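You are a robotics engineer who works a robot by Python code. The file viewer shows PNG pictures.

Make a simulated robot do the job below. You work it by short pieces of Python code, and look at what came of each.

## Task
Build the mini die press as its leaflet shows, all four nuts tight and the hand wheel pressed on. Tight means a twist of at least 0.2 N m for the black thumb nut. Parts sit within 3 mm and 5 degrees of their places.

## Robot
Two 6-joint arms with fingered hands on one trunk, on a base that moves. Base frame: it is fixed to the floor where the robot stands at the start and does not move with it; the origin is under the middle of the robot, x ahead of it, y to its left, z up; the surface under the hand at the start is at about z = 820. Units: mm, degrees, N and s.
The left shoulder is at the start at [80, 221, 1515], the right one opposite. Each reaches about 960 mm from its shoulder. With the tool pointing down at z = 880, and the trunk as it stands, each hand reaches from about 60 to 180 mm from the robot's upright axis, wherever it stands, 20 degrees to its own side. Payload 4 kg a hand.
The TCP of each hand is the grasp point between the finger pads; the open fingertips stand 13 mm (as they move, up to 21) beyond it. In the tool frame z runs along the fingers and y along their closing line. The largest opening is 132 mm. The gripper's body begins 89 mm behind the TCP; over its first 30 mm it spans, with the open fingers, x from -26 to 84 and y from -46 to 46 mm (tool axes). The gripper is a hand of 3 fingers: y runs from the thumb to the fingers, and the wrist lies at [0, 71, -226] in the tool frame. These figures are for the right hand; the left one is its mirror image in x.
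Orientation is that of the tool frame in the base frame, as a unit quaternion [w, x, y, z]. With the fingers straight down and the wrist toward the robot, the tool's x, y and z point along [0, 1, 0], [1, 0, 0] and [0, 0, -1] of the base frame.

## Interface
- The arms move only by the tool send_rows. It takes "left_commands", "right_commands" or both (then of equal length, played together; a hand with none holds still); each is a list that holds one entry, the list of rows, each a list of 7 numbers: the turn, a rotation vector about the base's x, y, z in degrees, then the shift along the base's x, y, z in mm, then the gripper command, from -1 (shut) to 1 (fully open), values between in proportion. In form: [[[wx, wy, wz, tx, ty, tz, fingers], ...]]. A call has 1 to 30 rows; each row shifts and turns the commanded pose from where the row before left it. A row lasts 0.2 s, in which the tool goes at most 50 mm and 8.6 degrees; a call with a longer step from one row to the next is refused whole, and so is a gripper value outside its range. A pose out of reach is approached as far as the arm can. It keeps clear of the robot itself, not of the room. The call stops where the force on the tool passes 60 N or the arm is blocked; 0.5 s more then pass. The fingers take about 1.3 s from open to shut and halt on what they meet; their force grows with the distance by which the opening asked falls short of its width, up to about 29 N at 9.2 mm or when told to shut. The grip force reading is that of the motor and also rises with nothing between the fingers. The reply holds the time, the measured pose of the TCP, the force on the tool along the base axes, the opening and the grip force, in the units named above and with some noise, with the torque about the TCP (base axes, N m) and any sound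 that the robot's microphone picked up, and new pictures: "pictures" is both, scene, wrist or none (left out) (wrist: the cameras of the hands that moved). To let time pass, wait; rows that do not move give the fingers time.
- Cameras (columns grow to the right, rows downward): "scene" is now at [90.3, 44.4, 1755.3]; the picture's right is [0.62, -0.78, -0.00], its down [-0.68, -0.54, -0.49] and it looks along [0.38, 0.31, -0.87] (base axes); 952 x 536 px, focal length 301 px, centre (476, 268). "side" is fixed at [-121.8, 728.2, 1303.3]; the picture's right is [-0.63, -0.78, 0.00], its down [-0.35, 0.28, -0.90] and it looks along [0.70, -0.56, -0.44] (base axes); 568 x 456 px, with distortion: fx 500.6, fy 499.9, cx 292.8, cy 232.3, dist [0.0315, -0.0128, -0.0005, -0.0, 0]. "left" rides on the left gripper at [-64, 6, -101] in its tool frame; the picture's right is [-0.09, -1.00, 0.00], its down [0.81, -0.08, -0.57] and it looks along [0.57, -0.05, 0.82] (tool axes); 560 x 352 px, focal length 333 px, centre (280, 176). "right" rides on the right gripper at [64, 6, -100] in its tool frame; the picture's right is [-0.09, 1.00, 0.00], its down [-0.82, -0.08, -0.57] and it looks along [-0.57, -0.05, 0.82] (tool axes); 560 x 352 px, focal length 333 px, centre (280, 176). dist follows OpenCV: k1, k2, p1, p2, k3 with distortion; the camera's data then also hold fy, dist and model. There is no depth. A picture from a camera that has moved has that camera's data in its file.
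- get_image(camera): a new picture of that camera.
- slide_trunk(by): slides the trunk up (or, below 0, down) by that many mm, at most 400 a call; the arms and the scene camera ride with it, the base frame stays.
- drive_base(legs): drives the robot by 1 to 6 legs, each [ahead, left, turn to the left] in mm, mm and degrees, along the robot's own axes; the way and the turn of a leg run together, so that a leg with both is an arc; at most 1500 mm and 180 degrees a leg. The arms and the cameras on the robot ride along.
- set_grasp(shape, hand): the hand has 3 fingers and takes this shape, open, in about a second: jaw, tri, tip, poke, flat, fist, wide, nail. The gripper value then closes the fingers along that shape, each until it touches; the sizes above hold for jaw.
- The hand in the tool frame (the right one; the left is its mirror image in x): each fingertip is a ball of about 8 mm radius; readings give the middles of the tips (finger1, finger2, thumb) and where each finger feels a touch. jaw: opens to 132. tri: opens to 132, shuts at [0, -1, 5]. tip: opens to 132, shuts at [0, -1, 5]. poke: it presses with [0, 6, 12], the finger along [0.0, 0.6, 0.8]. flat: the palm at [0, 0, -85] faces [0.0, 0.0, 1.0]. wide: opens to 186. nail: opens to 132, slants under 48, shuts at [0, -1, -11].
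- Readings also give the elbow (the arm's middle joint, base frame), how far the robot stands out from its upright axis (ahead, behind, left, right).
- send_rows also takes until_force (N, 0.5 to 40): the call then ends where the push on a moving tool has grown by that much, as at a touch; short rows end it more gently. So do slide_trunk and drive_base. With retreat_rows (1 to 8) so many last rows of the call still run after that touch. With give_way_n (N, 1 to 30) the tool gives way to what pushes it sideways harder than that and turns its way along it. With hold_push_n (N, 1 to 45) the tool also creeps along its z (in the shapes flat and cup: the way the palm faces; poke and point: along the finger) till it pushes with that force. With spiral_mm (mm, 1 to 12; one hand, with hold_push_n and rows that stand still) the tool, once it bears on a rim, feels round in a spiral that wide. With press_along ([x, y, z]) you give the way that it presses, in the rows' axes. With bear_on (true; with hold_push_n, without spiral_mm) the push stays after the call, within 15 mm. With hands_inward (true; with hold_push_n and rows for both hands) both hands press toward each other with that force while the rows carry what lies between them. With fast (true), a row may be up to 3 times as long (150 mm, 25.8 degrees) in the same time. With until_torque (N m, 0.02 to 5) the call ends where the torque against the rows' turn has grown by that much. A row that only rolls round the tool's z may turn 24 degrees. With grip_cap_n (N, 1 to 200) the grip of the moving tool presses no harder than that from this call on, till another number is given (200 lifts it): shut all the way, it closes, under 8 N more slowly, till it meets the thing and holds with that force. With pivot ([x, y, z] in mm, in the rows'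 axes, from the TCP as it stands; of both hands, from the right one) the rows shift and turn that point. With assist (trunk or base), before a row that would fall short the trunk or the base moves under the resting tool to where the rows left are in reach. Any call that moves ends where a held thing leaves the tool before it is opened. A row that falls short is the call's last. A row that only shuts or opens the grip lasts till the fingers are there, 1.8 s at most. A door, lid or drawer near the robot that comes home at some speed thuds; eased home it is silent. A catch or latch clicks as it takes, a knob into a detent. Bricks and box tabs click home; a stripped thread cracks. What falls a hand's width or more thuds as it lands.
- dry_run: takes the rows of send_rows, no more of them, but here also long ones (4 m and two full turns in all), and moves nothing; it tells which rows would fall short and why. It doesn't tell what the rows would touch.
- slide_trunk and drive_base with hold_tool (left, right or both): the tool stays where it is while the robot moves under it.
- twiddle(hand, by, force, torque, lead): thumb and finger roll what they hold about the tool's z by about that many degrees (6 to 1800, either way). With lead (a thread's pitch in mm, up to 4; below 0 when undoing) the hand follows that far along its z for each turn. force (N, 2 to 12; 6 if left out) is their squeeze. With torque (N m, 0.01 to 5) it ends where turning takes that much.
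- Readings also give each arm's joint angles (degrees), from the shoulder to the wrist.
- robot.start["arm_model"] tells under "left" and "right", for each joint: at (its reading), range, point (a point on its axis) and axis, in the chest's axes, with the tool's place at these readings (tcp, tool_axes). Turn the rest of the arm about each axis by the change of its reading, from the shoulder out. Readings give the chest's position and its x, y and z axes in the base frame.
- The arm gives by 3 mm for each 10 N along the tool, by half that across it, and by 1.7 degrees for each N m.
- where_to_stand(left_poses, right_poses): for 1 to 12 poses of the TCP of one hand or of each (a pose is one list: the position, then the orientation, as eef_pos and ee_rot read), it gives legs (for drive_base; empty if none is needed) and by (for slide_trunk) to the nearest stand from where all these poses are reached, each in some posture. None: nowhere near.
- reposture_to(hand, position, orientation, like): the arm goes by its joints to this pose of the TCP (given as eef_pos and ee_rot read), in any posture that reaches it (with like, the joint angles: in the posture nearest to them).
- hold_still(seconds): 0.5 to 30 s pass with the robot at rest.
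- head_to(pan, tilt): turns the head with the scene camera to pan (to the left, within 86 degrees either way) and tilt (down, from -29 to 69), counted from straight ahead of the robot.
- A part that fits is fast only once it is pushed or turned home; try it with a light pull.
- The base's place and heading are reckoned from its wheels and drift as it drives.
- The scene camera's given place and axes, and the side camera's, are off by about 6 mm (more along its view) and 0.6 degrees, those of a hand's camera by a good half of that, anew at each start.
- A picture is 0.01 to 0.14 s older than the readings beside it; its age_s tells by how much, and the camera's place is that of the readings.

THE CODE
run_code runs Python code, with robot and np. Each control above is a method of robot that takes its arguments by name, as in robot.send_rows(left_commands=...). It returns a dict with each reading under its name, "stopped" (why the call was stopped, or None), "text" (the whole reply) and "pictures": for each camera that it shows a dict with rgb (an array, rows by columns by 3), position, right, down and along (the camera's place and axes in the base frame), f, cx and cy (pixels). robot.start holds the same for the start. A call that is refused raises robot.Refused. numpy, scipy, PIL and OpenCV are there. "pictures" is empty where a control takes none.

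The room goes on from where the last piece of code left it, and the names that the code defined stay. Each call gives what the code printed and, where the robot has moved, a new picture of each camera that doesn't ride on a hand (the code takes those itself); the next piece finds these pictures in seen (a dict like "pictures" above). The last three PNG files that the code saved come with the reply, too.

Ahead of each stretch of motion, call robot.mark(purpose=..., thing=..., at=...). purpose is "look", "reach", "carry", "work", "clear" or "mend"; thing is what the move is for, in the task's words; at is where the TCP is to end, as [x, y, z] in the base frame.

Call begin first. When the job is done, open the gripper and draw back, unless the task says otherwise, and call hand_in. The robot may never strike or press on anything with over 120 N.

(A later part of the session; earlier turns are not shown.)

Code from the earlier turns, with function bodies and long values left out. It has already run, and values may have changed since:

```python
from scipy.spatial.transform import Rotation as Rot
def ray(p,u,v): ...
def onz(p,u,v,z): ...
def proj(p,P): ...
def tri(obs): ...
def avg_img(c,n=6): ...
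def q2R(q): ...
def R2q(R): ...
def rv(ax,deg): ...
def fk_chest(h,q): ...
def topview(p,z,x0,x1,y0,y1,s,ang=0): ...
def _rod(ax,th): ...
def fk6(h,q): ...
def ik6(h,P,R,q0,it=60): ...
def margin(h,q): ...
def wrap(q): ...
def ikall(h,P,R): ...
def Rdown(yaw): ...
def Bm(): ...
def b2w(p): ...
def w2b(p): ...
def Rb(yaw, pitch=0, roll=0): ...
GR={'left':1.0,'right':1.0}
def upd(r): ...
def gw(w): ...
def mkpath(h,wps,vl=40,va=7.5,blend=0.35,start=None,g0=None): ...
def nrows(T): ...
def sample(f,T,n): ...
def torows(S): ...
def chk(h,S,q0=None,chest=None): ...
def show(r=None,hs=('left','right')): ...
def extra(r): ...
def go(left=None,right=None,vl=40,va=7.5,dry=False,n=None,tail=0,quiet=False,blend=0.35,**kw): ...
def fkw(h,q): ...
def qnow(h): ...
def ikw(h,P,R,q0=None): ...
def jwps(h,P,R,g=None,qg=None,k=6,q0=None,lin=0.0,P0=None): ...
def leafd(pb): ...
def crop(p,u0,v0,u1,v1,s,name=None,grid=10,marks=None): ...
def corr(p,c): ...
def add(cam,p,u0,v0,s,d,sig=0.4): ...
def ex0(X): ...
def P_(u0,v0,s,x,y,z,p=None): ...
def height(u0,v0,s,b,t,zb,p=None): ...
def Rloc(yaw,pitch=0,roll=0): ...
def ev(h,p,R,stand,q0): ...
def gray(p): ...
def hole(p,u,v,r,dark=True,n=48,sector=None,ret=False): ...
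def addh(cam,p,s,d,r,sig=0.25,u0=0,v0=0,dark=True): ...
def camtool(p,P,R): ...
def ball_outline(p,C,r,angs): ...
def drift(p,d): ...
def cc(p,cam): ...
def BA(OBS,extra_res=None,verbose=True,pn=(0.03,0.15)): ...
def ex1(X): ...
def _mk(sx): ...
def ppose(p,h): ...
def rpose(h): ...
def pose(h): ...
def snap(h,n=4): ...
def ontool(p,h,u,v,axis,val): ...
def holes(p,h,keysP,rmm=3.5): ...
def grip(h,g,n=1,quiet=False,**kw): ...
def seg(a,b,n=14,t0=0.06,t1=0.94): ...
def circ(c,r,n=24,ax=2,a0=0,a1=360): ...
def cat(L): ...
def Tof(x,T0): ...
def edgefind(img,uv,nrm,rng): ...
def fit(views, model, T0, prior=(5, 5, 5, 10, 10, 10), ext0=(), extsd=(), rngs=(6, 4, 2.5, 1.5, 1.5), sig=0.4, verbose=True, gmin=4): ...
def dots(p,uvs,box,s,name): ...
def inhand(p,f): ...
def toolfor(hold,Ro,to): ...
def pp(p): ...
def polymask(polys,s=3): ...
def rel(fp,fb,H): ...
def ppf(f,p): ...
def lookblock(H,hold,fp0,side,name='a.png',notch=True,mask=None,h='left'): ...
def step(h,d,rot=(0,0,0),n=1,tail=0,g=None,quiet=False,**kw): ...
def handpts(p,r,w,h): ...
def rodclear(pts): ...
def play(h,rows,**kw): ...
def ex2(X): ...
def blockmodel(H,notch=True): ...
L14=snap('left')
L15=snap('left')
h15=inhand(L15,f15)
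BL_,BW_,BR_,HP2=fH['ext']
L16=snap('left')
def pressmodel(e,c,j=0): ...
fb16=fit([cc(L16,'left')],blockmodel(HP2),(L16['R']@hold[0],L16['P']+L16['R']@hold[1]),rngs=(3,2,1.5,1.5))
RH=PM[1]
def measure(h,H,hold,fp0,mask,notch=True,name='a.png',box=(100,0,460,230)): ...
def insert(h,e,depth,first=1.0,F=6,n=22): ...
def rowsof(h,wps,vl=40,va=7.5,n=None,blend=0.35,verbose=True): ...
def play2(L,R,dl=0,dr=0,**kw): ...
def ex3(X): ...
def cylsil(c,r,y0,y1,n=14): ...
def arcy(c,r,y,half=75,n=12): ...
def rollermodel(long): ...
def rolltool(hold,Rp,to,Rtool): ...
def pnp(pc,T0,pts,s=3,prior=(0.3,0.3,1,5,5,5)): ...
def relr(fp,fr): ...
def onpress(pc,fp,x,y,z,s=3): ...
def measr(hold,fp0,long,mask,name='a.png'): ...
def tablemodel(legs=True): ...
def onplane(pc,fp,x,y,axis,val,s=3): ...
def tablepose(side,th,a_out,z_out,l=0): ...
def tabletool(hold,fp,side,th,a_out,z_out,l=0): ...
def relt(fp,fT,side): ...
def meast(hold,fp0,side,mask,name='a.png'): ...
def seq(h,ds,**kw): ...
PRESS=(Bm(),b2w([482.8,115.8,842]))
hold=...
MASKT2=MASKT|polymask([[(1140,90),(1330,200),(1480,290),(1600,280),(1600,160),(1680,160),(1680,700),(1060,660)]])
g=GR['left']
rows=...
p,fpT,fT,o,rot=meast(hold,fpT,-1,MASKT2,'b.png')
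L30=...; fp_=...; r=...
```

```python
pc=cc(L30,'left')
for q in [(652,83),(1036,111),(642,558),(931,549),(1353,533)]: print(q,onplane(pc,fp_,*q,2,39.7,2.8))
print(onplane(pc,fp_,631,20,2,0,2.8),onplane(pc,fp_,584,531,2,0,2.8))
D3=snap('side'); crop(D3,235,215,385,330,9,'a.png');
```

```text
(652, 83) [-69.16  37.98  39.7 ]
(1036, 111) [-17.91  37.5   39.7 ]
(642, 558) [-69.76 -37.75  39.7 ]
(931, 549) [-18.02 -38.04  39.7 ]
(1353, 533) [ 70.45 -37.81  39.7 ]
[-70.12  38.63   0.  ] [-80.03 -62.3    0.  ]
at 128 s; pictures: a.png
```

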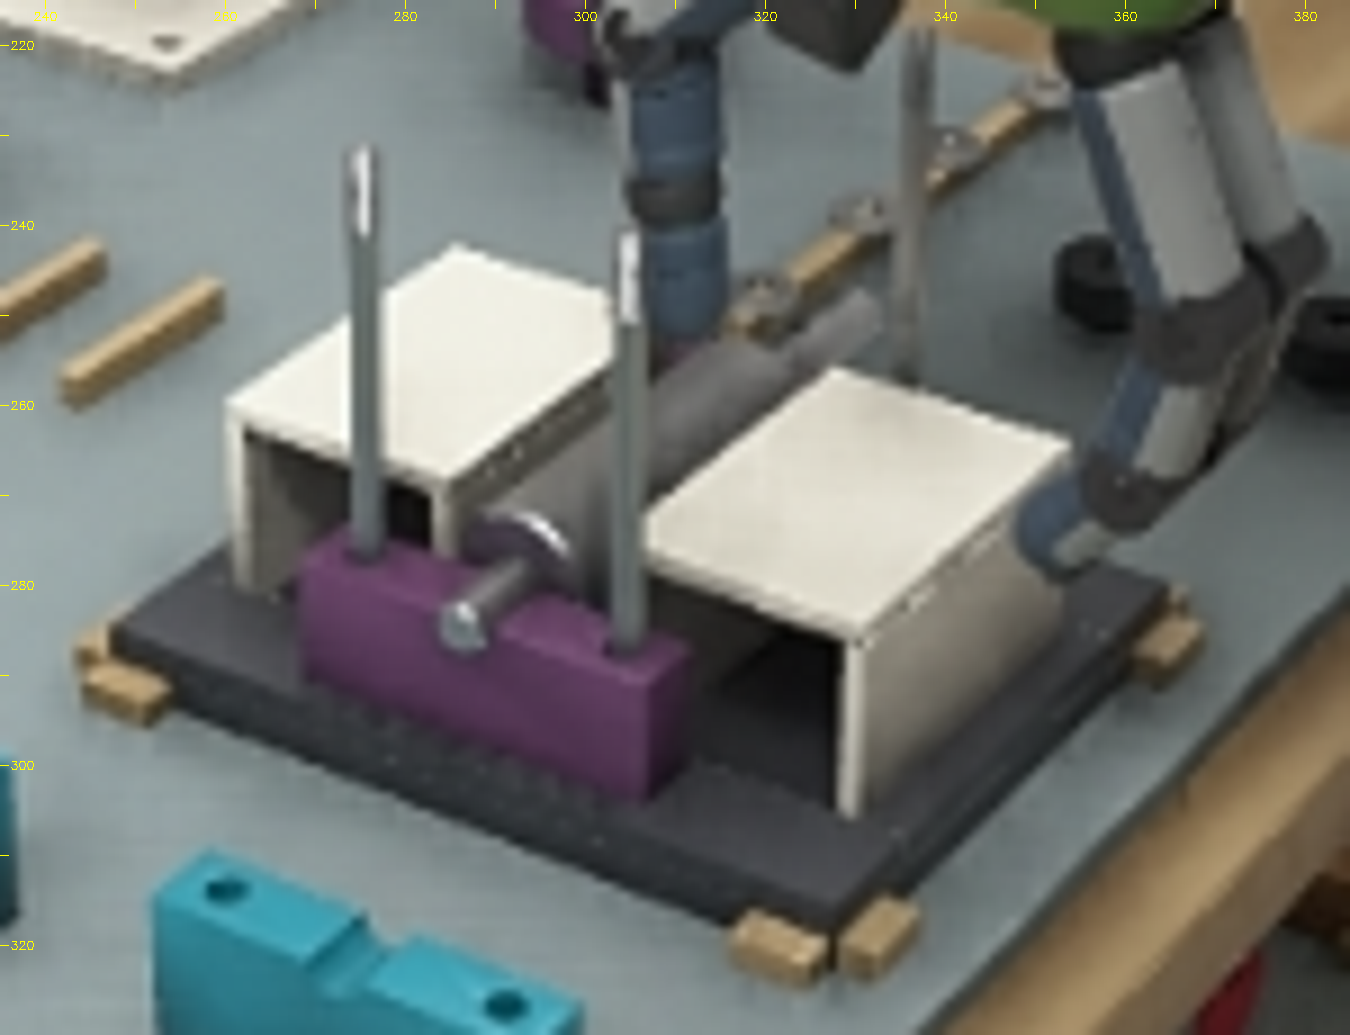

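```python
import inspect
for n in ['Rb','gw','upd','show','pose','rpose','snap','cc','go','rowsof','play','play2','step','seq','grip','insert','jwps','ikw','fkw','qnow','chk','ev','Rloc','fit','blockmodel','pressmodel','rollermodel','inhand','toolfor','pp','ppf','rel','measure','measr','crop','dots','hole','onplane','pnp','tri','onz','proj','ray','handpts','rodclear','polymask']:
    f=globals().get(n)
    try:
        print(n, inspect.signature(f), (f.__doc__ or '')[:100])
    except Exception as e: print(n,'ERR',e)
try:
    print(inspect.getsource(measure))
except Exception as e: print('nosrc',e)
for c in ['left','scene','side']:
    p=snap(c)
    from PIL import Image
    Image.fromarray(p['rgb']).resize((p['rgb'].shape[1]*2,p['rgb'].shape[0]*2),Image.LANCZOS).save(f'{c}_now.png')
```

```text
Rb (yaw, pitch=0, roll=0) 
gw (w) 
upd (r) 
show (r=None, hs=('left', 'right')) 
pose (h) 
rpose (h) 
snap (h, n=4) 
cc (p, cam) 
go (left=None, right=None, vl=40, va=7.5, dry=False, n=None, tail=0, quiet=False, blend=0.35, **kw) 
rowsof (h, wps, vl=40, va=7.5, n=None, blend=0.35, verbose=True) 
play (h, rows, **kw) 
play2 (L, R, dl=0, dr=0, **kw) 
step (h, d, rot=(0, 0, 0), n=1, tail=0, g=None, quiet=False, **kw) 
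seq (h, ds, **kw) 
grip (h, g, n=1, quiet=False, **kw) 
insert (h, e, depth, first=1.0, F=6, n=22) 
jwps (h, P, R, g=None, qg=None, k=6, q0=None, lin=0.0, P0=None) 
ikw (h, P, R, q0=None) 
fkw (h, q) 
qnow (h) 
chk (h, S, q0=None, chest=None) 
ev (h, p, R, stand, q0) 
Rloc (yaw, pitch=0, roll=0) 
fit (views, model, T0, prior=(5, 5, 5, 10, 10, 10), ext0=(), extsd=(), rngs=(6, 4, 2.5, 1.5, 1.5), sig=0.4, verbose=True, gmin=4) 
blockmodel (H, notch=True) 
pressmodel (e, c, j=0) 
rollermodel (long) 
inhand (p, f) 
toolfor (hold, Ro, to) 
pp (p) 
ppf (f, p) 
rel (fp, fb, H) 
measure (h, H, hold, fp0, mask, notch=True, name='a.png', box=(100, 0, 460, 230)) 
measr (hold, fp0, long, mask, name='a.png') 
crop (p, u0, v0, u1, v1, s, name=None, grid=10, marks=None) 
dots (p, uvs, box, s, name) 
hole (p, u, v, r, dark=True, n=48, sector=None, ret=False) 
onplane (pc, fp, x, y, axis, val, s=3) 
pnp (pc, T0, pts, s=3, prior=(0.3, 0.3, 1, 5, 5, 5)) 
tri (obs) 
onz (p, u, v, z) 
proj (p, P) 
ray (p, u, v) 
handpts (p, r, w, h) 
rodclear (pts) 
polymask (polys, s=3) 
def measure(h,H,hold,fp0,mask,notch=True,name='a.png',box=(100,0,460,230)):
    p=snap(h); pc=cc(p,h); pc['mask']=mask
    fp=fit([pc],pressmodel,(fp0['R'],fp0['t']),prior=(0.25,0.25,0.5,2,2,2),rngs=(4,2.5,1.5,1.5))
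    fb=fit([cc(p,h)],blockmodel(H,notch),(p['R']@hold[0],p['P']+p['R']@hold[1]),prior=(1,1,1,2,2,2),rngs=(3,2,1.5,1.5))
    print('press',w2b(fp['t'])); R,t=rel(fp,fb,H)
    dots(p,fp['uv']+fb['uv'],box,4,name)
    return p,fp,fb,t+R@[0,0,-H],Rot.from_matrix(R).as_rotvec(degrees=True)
at 128 s; pictures: left_now.png, scene_now.png, side_now.png
```

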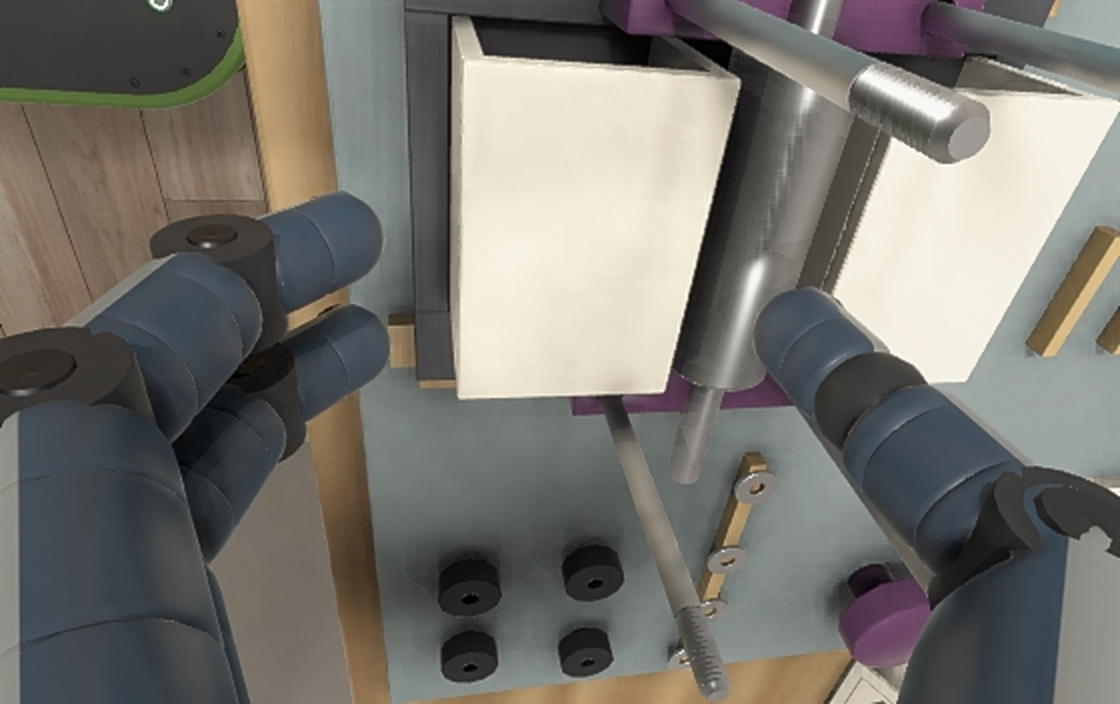

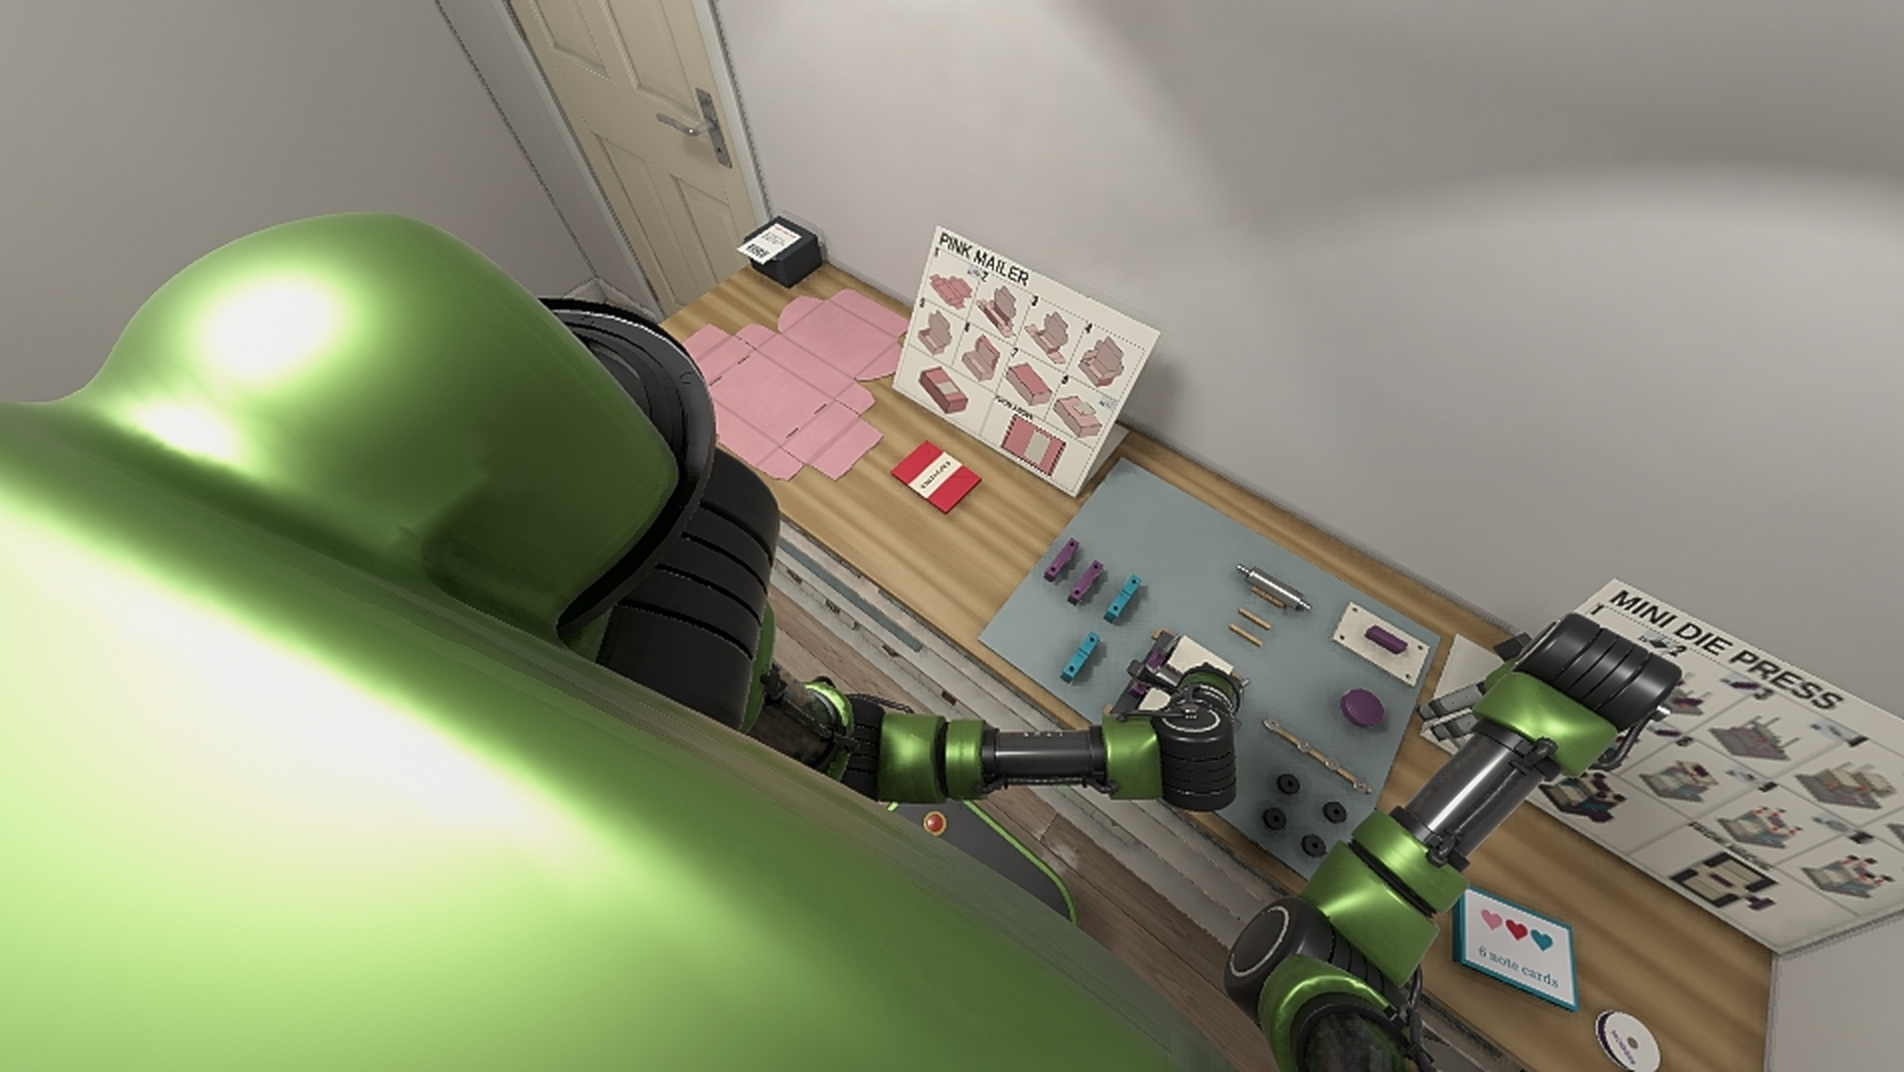

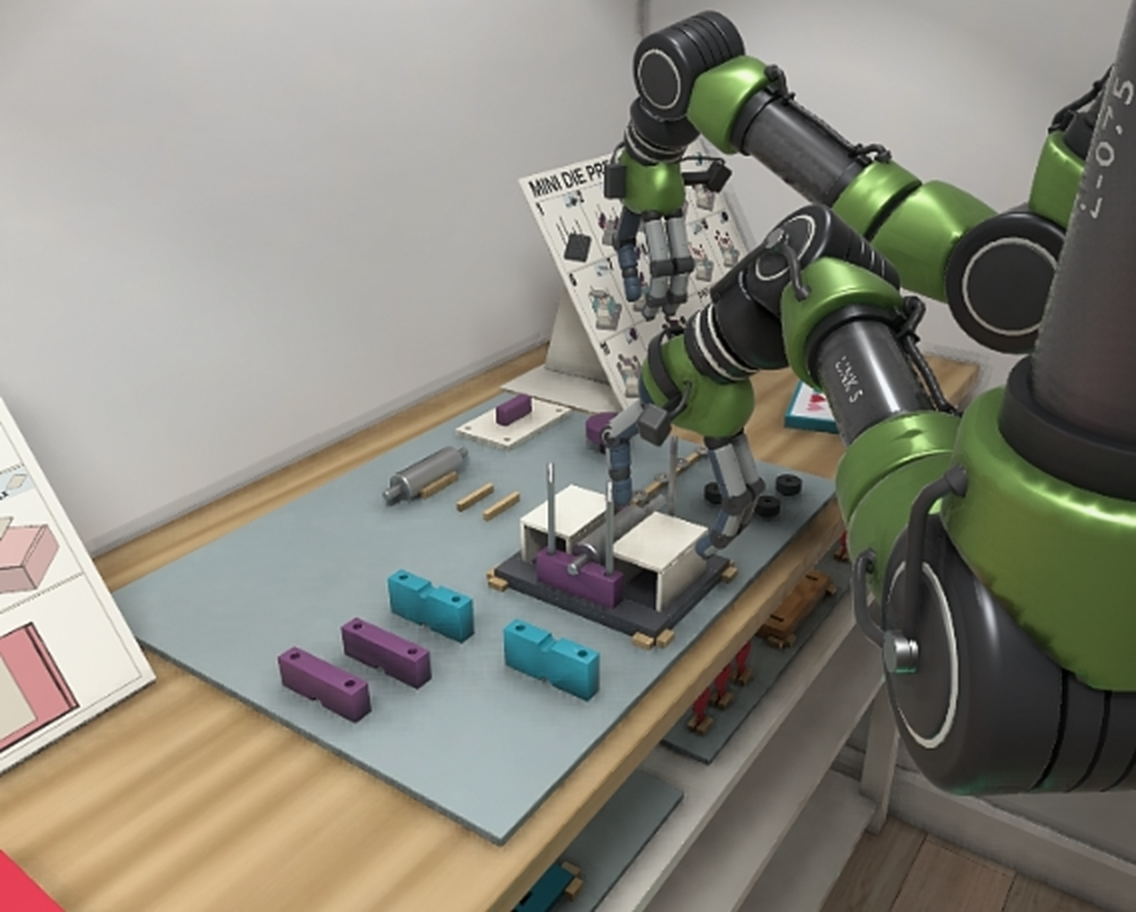

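```python
Sx=snap('scene'); Dx=snap('side'); cs=cc(Sx,'scene'); cd=cc(Dx,'side')
print('h15',h15[1],Rot.from_matrix(h15[0]).as_euler('xyz',degrees=True))
def Rz(yaw): return Bm()@rv([0,0,1],yaw)
FB={}
for nm,c,H,notch in [('t1',(447,254.6,861.9),34,True),('t2',(567,253,861.9),34,True),('cA',(557.8,313,853.6),26,False),('cB',(568.7,364.6,853.6),26,False)]:
    def mk(H,notch):
        ms=[blockmodel(H,notch),blockmodel(H,notch)]
        return lambda e,c,j=0: ms[j](e,c,j)
    f=fit([cs,cd],mk(H,notch),(Rz(0),b2w(c)),prior=(0.1,0.1,8,4,4,1),rngs=(3,2,1.5,1.2))
    Rr=Bm().T@f['R']; print(nm,w2b(f['t']),'yaw',np.degrees(np.arctan2(Rr[1,0],Rr[0,0]))); FB[nm]=f
dots(Dx,[f['uv'][1] for f in FB.values()],(120,260,320,380),6,'a.png')
dots(Sx,[f['uv'][0] for f in FB.values()],(505,255,600,355),9,'b.png')
```

```text
h15 [ 1.18  5.34 -3.  ] [178.73   1.38 -91.15]
fit n 300 med 0.18 inl 0.92 x [-0.01  0.01  0.24  0.19  0.14 -0.4 ] sd [0.1  0.09 0.2  0.15 0.14 0.17]
t1 [447.19 254.74 861.5 ] yaw 0.23939157062590424
fit n 300 med 0.16 inl 0.94 x [-0.02  0.02  0.03  0.12 -0.01 -0.3 ] sd [0.1  0.1  0.21 0.19 0.15 0.18]
t2 [567.12 252.99 861.6 ] yaw 0.026031347217910276
fit n 300 med 0.21 inl 0.93 x [ 0.    0.01 -0.06  0.04  0.26 -0.04] sd [0.1  0.09 0.21 0.22 0.16 0.2 ]
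cA [557.84 313.26 853.56] yaw -0.06306532762336342
fit n 299 med 0.21 inl 0.88 x [-0.02 -0.    0.18 -0.28 -0.07  0.11] sd [0.11 0.09 0.21 0.23 0.15 0.21]
cB [568.42 364.53 853.71] yaw 0.1817235985121439
at 128 s; pictures: a.png, b.png
```

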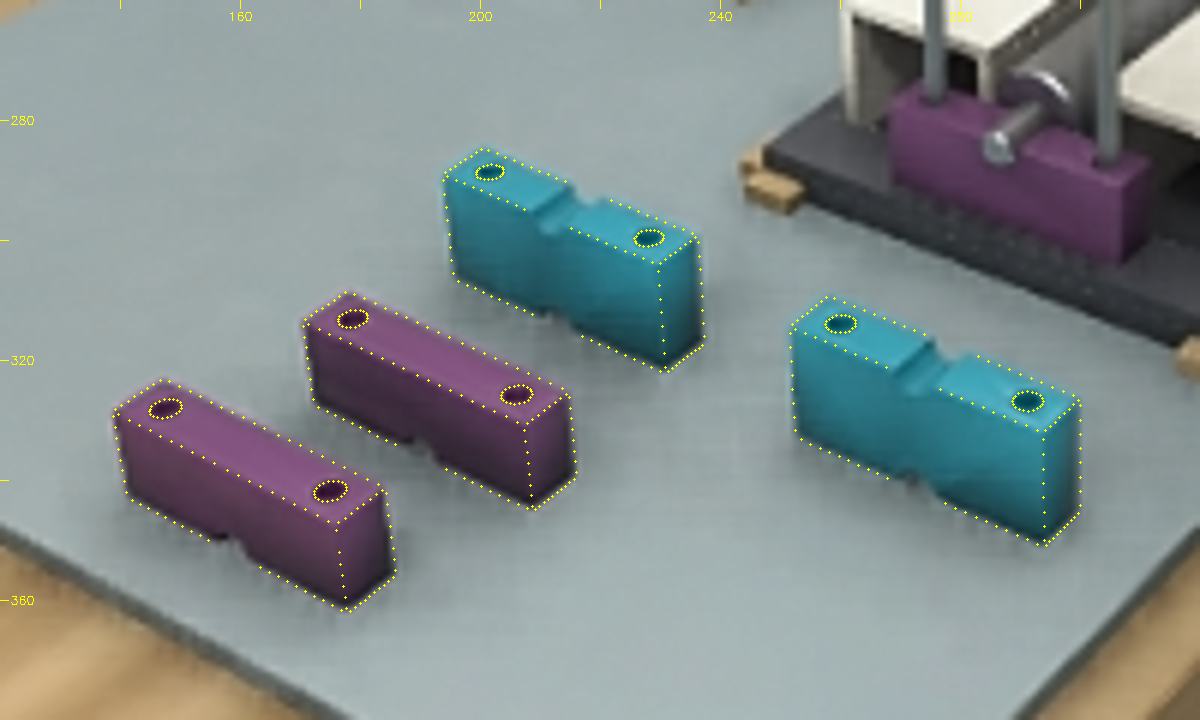

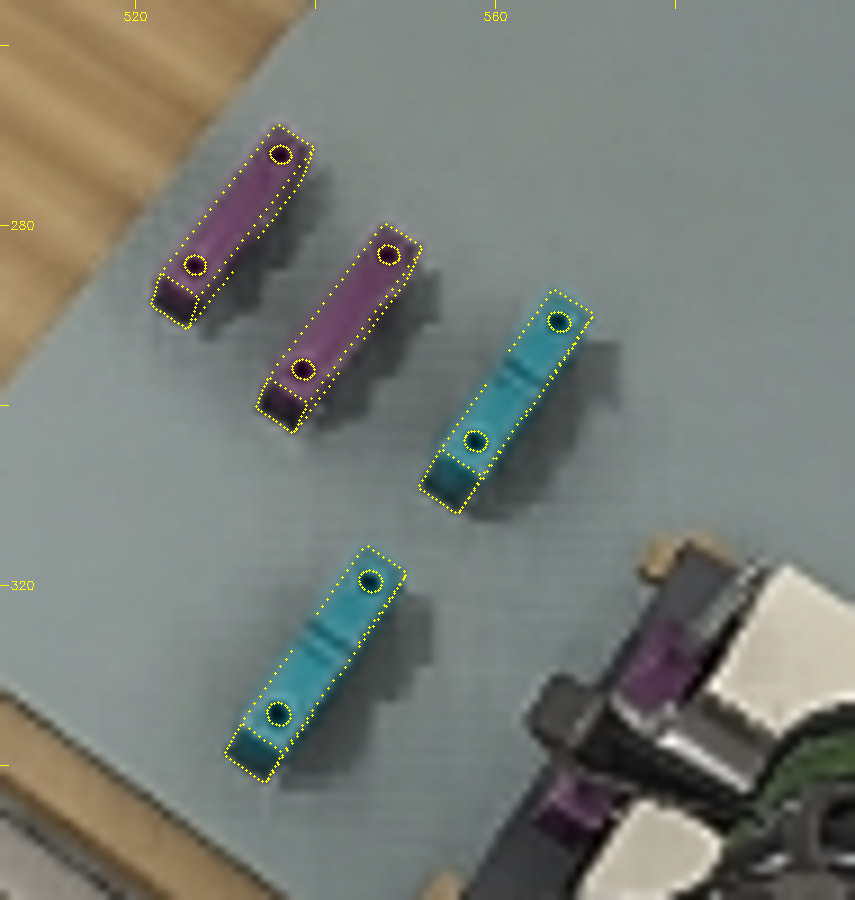

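```python
for nm in ['h13','h14','h15']:
    hh=globals()[nm]; print(nm,hh[1],Rot.from_matrix(hh[0]).as_euler('xyz',degrees=True))
print(L14['tips'],L14['w'],L15['tips'],L15['w'])
print(inhand(L16,fb16)[1])
Image.fromarray(np.hstack([crop(L14,0,0,560,352,1.5),crop(L15,0,0,560,352,1.5)])).save('a.png')
P,R=pose('left'); 
wp=[(b2w([433,116,985]),Rb(180,4),gw(75)),(b2w([445,235,985]),Rb(180),gw(88)),(b2w([450,254.7,940]),Rb(180),gw(92)),(b2w([450,254.7,885]),Rb(180),gw(92))]
rows,S,m=rowsof('left',wp)
print([round(rodclear(handpts(s[0],s[1],(s[2]+1)*66,'left'))) for s in S])
```

```text
h13 [ 0.69  2.72 -1.57] [178.52   0.02 -90.07]
h14 [ 1.18  5.3  -2.95] [178.64   1.25 -91.08]
h15 [ 1.18  5.34 -3.  ] [178.73   1.38 -91.15]
[[-12.2  38.7   4.9]
 [ 12.   42.3   6.5]
 [  0.9 -38.9   3. ]] 62.3 [[-12.2  38.7   4.9]
 [ 12.   42.3   6.5]
 [  0.9 -38.9   3. ]] 62.3
[ 1.13  5.26 -3.  ]
left 10 min margin 20 q [ -29.   -9.  111.  -20.  -67. -149.]
[38, 39, 41, 40, 26, 34, 58, 70, 77, 77, 77]
at 128 s; pictures: a.png
```

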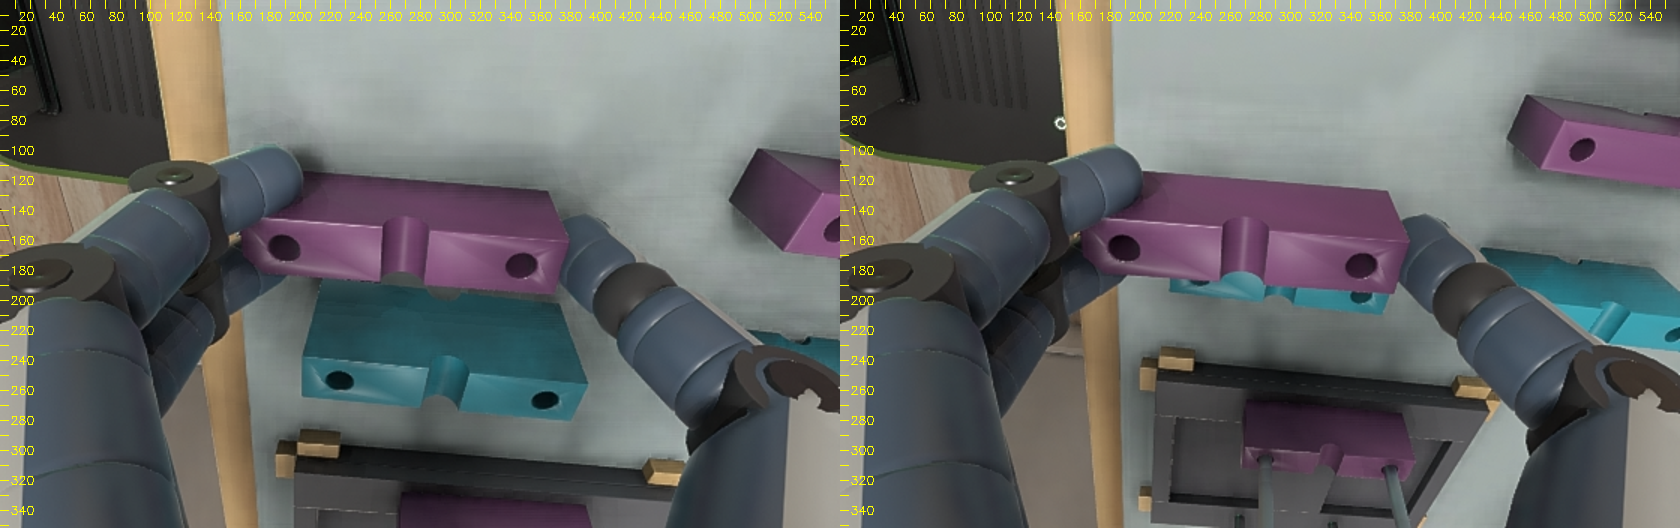

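```python
robot.mark(purpose='reach',thing='teal block',at=b2w([450,254.7,860.5]).tolist())
wp=[(b2w([433,116,985]),Rb(180,4),gw(75)),(b2w([445,235,985]),Rb(180),gw(88)),(b2w([450,254.7,940]),Rb(180),gw(92)),(b2w([450,254.7,884]),Rb(180),gw(92))]
go(left=wp,tail=1)
def pregrasp(f0,H,notch,name='a.png',h='left'):
    p=snap(h); pc=cc(p,h)
    f=fit([pc],blockmodel(H,notch),(f0['R'],f0['t']),prior=(0.5,0.5,3,4,4,3),rngs=(8,5,3,2,1.5))
    hh=inhand(p,f); print('block',w2b(f['t']),'in hand',hh[1],Rot.from_matrix(hh[0]).as_euler('xyz',degrees=True))
    dots(p,f['uv'],(0,0,560,352),2.6,name); return p,f,hh
L31,f31,h31=pregrasp(FB['t1'],34,True)
```

```text
left b [450.23 255.42 885.92] yaw 179.7 z [0.002, -0.003, -1.0] F [-0.34 -0.11  0.1 ] T [-0.01  0.01  0.01] w 92.1 g 0.1 q [-29, -10, 111, -20, -66, -149]
  | left joints allow a turn about the tool's z of: [10.0, -80.0]
fit n 132 med 0.16 inl 0.99 x [-0.37  0.08 -0.23  0.05 -0.2   1.6 ] sd [0.12 0.18 0.1  0.05 0.07 0.12]
block [447.24 254.54 863.11] in hand [ 0.82  3.04 22.81] [179.81  -0.23 -90.27]
at 130 s; pictures: scene, side, a.png
```

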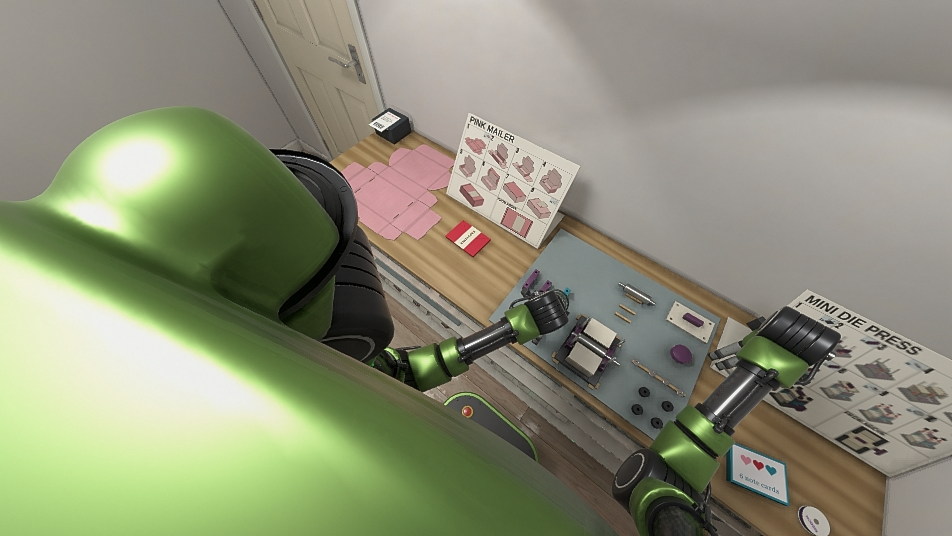

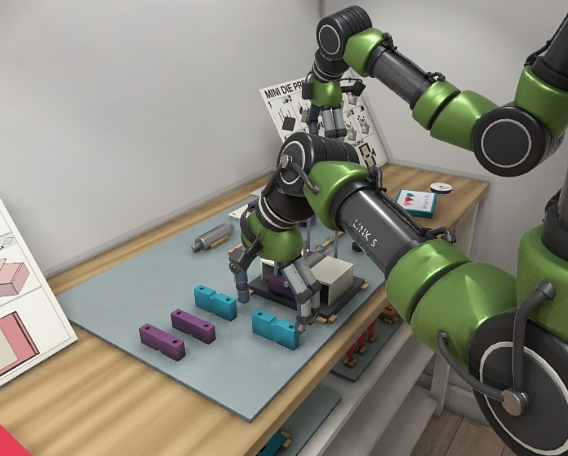

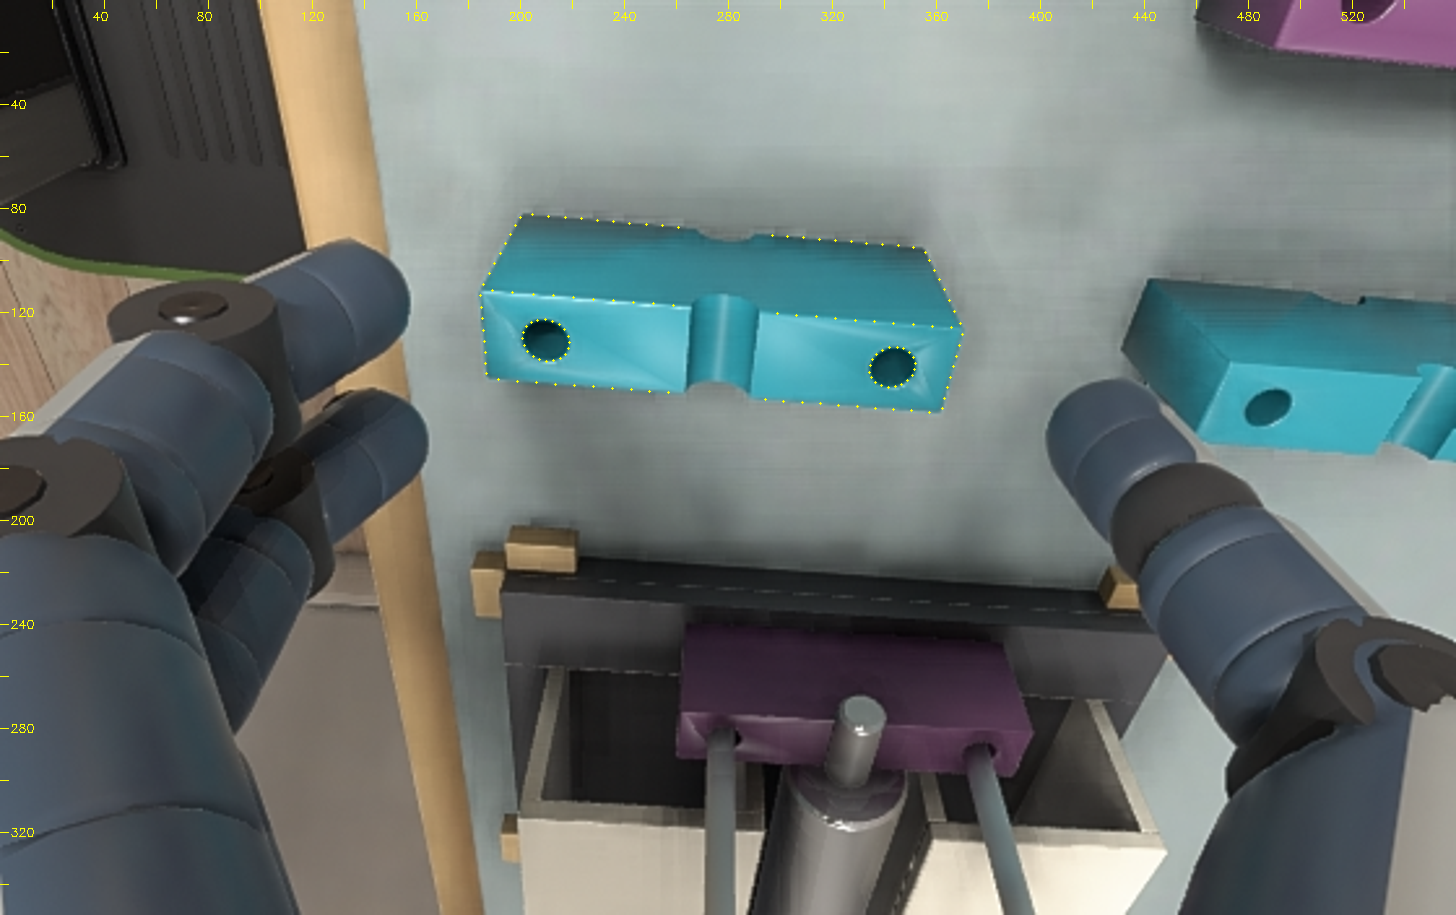

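```python
fH=fit([cc(L31,'left')],blockmodel(34,True),(Rz(0),f31['t']),prior=(0.05,0.05,3,4,4,3),ext0=(BL_,BW_,BR_,34),extsd=(0.01,0.05,0.2,2),rngs=(2,1.5,1.5))
HT=fH['ext'][3]; print(HT)
robot.mark(purpose='reach',thing='teal block',at=b2w([450,254.6,861.5]).tolist())
seq('left',[(0,-0.8,-12),(0,0,-9),(0,0,-3.3)])
grip('left',-1,grip_cap_n=18)
def held(H,notch,hold0,name='a.png',h='left'):
    p=snap(h); f=fit([cc(p,h)],blockmodel(H,notch),(p['R']@hold0[0],p['P']+p['R']@hold0[1]),prior=(3,3,3,3,3,3),rngs=(7,5,3,2,1.5,1.5))
    hh=inhand(p,f); print('block',w2b(f['t']),'in hand',hh[1],Rot.from_matrix(hh[0]).as_euler('xyz',degrees=True))
    dots(p,f['uv'],(0,0,560,352),2.6,name); return p,f,hh
L32,f32,h32=held(HT,True,(h31[0],np.array([0.3,4.5,-2.5])))
```

```text
fit n 132 med 0.16 inl 0.99 x [-0.01  0.01  0.03 -0.02  0.    0.02 37.82  7.85  3.66 33.52] sd [0.05 0.05 0.06 0.04 0.07 0.13 0.01 0.03 0.03 0.2 ]
33.52416744783481
left b [449.88 254.14 859.87] yaw 179.8 z [0.003, -0.004, -1.0] F [-0.98 -0.13 -0.6 ] T [0.05 0.02 0.01] w 92.1 g 0.2 q [-29, -10, 107, -21, -63, -147]
  | left joints allow a turn about the tool's z of: [10.0, -80.0]
left b [449.8  254.27 859.76] yaw 179.8 z [0.003, -0.004, -1.0] F [1.13 0.3  0.3 ] T [-0.03  0.01 -0.02] w 63.7 g 17.9 q [-29, -10, 107, -21, -63, -147]
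  | left_touch: [[-8.0, 40.4, 8.5], [7.6, 41.3, 9.7], [0.4, -34.8, 4.4]]
  | left joints allow a turn about the tool's z of: [10.0, -80.0]
[[-12.1, 40.1, 4.7], [11.9, 39.3, 4.3], [0.5, -41.1, 4.5]]
fit n 124 med 0.14 inl 0.94 x [ 0.71 -0.31 -0.46  0.97  0.49  0.39] sd [0.11 0.2  0.13 0.05 0.06 0.09]
block [446.26 254.49 862.64] in hand [-0.19  3.53 -2.89] [-179.48    0.08  -89.81]
at 133 s; pictures: scene, side, a.png
```

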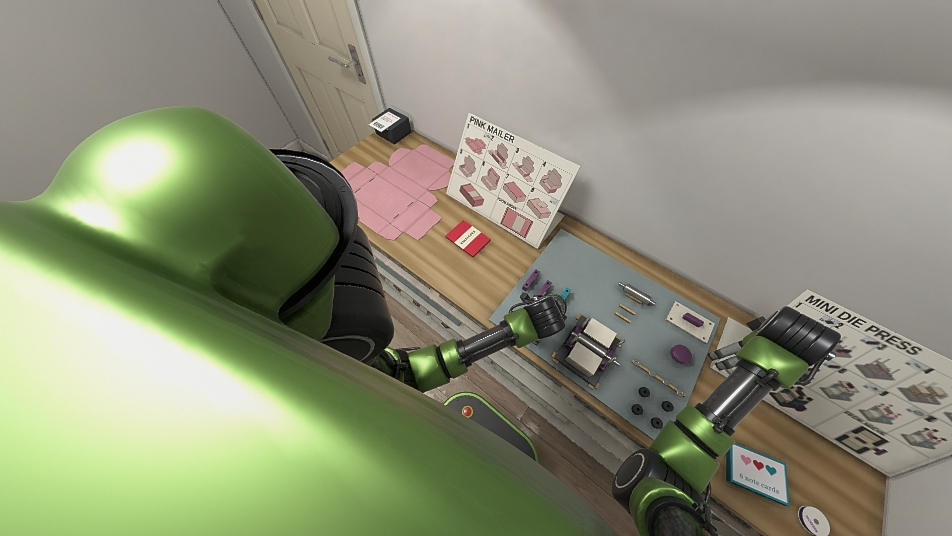

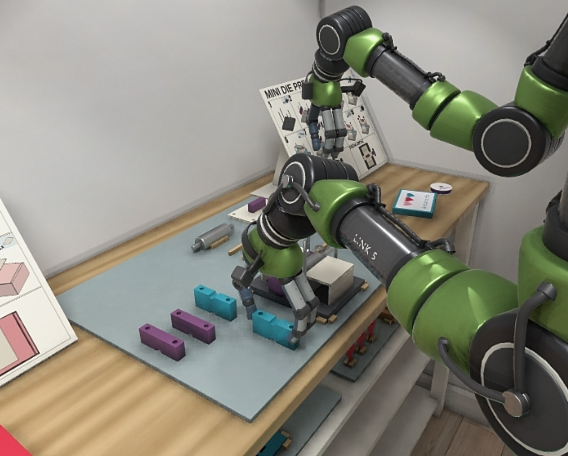

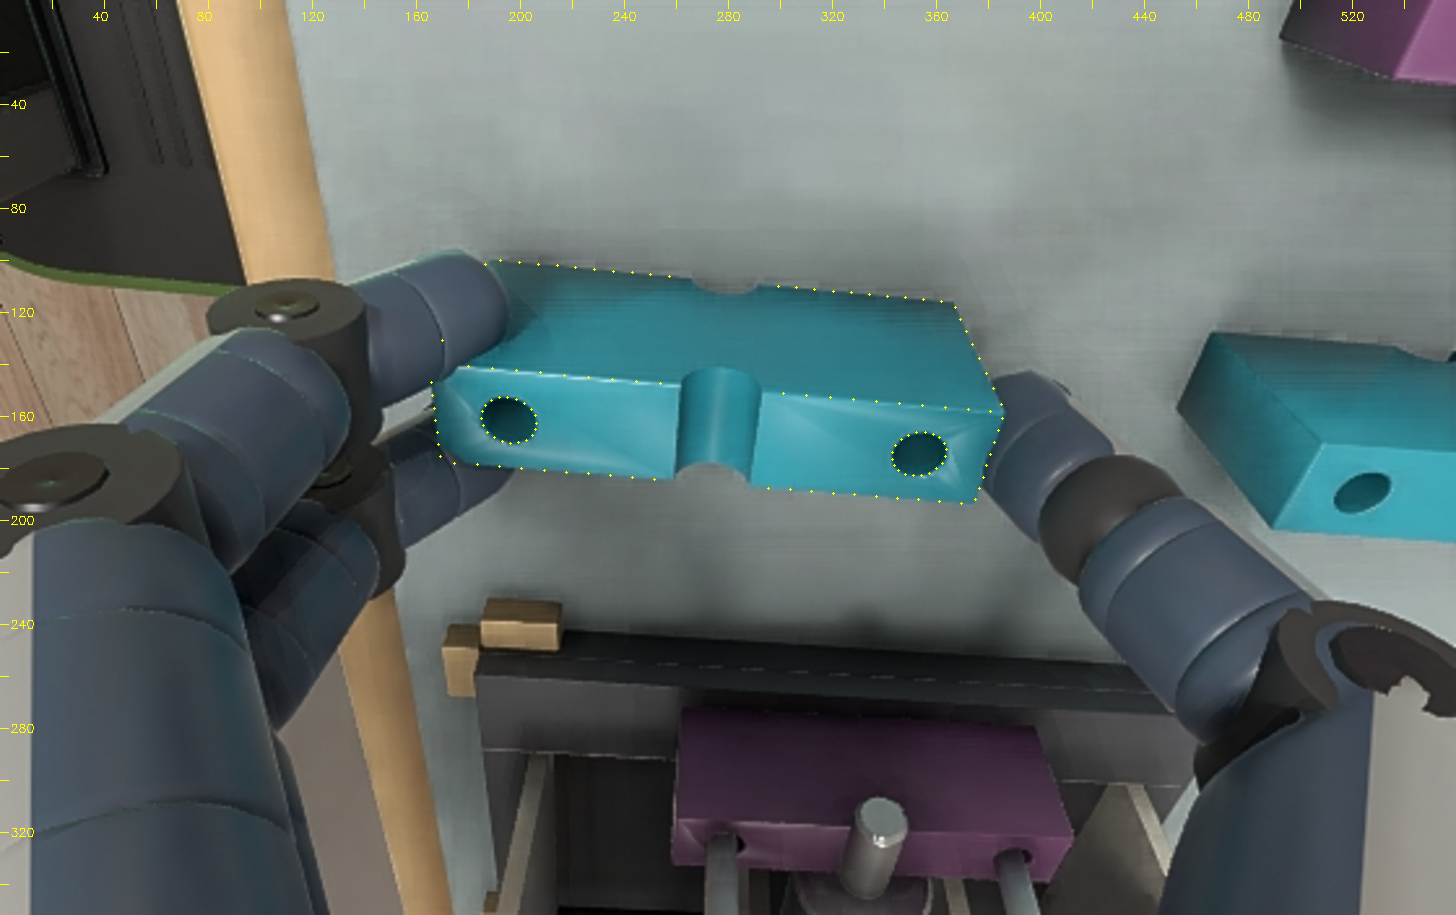

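```python
Pt,Rt=toolfor(h32,PRESS[0],pp([0,-49,RH+HT+20]))
robot.mark(purpose='carry',thing='teal block',at=toolfor(h32,PRESS[0],pp([0,-49,26+HT]))[0].tolist())
P,R=pose('left'); print(w2b(Pt))
wp=[(P+[0,0,40],R),(b2w([462,240,1003]),Rt),(Pt+b2w([0,60,3]),Rt),(Pt,Rt)]
rows,S,m=rowsof('left',wp,vl=38); print([w2b(s[0]).round().tolist() for s in S])
go(left=wp,vl=38,tail=1)
L33,f33,h33=held(HT,True,h32)
```

```text
[ 486.33   66.59 1002.88]
left 11 min margin 19 q [ -47.   17.  101.  -28.  -88. -139.]
[[450.0, 254.0, 860.0], [450.0, 254.0, 875.0], [451.0, 253.0, 909.0], [455.0, 248.0, 942.0], [459.0, 243.0, 975.0], [464.0, 229.0, 997.0], [470.0, 202.0, 1004.0], [477.0, 169.0, 1005.0], [484.0, 136.0, 1006.0], [486.0, 102.0, 1005.0], [486.0, 77.0, 1003.0], [486.0, 67.0, 1003.0]]
left b [ 484.6    68.22 1000.83] yaw -179.6 z [-0.004, -0.002, -1.0] F [ 0.49 -0.46 -0.7 ] T [-0.04  0.   -0.01] w 63.5 g 17.8 q [-47, 16, 101, -28, -88, -138]
  | left_touch: [[-7.7, 40.9, 9.8], [7.2, 41.3, 10.1], [0.0, -35.0, 4.1]]
  | left joints allow a turn about the tool's z of: [30.0, -50.0]
fit n 126 med 0.19 inl 0.89 x [-0.03 -0.2  -0.08 -0.07 -0.    0.12] sd [0.12 0.24 0.16 0.06 0.07 0.1 ]
block [ 481.01   68.39 1003.85] in hand [-0.19  3.6  -3.01] [-179.5     0.28  -89.73]
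at 136 s; pictures: scene, side, a.png
```

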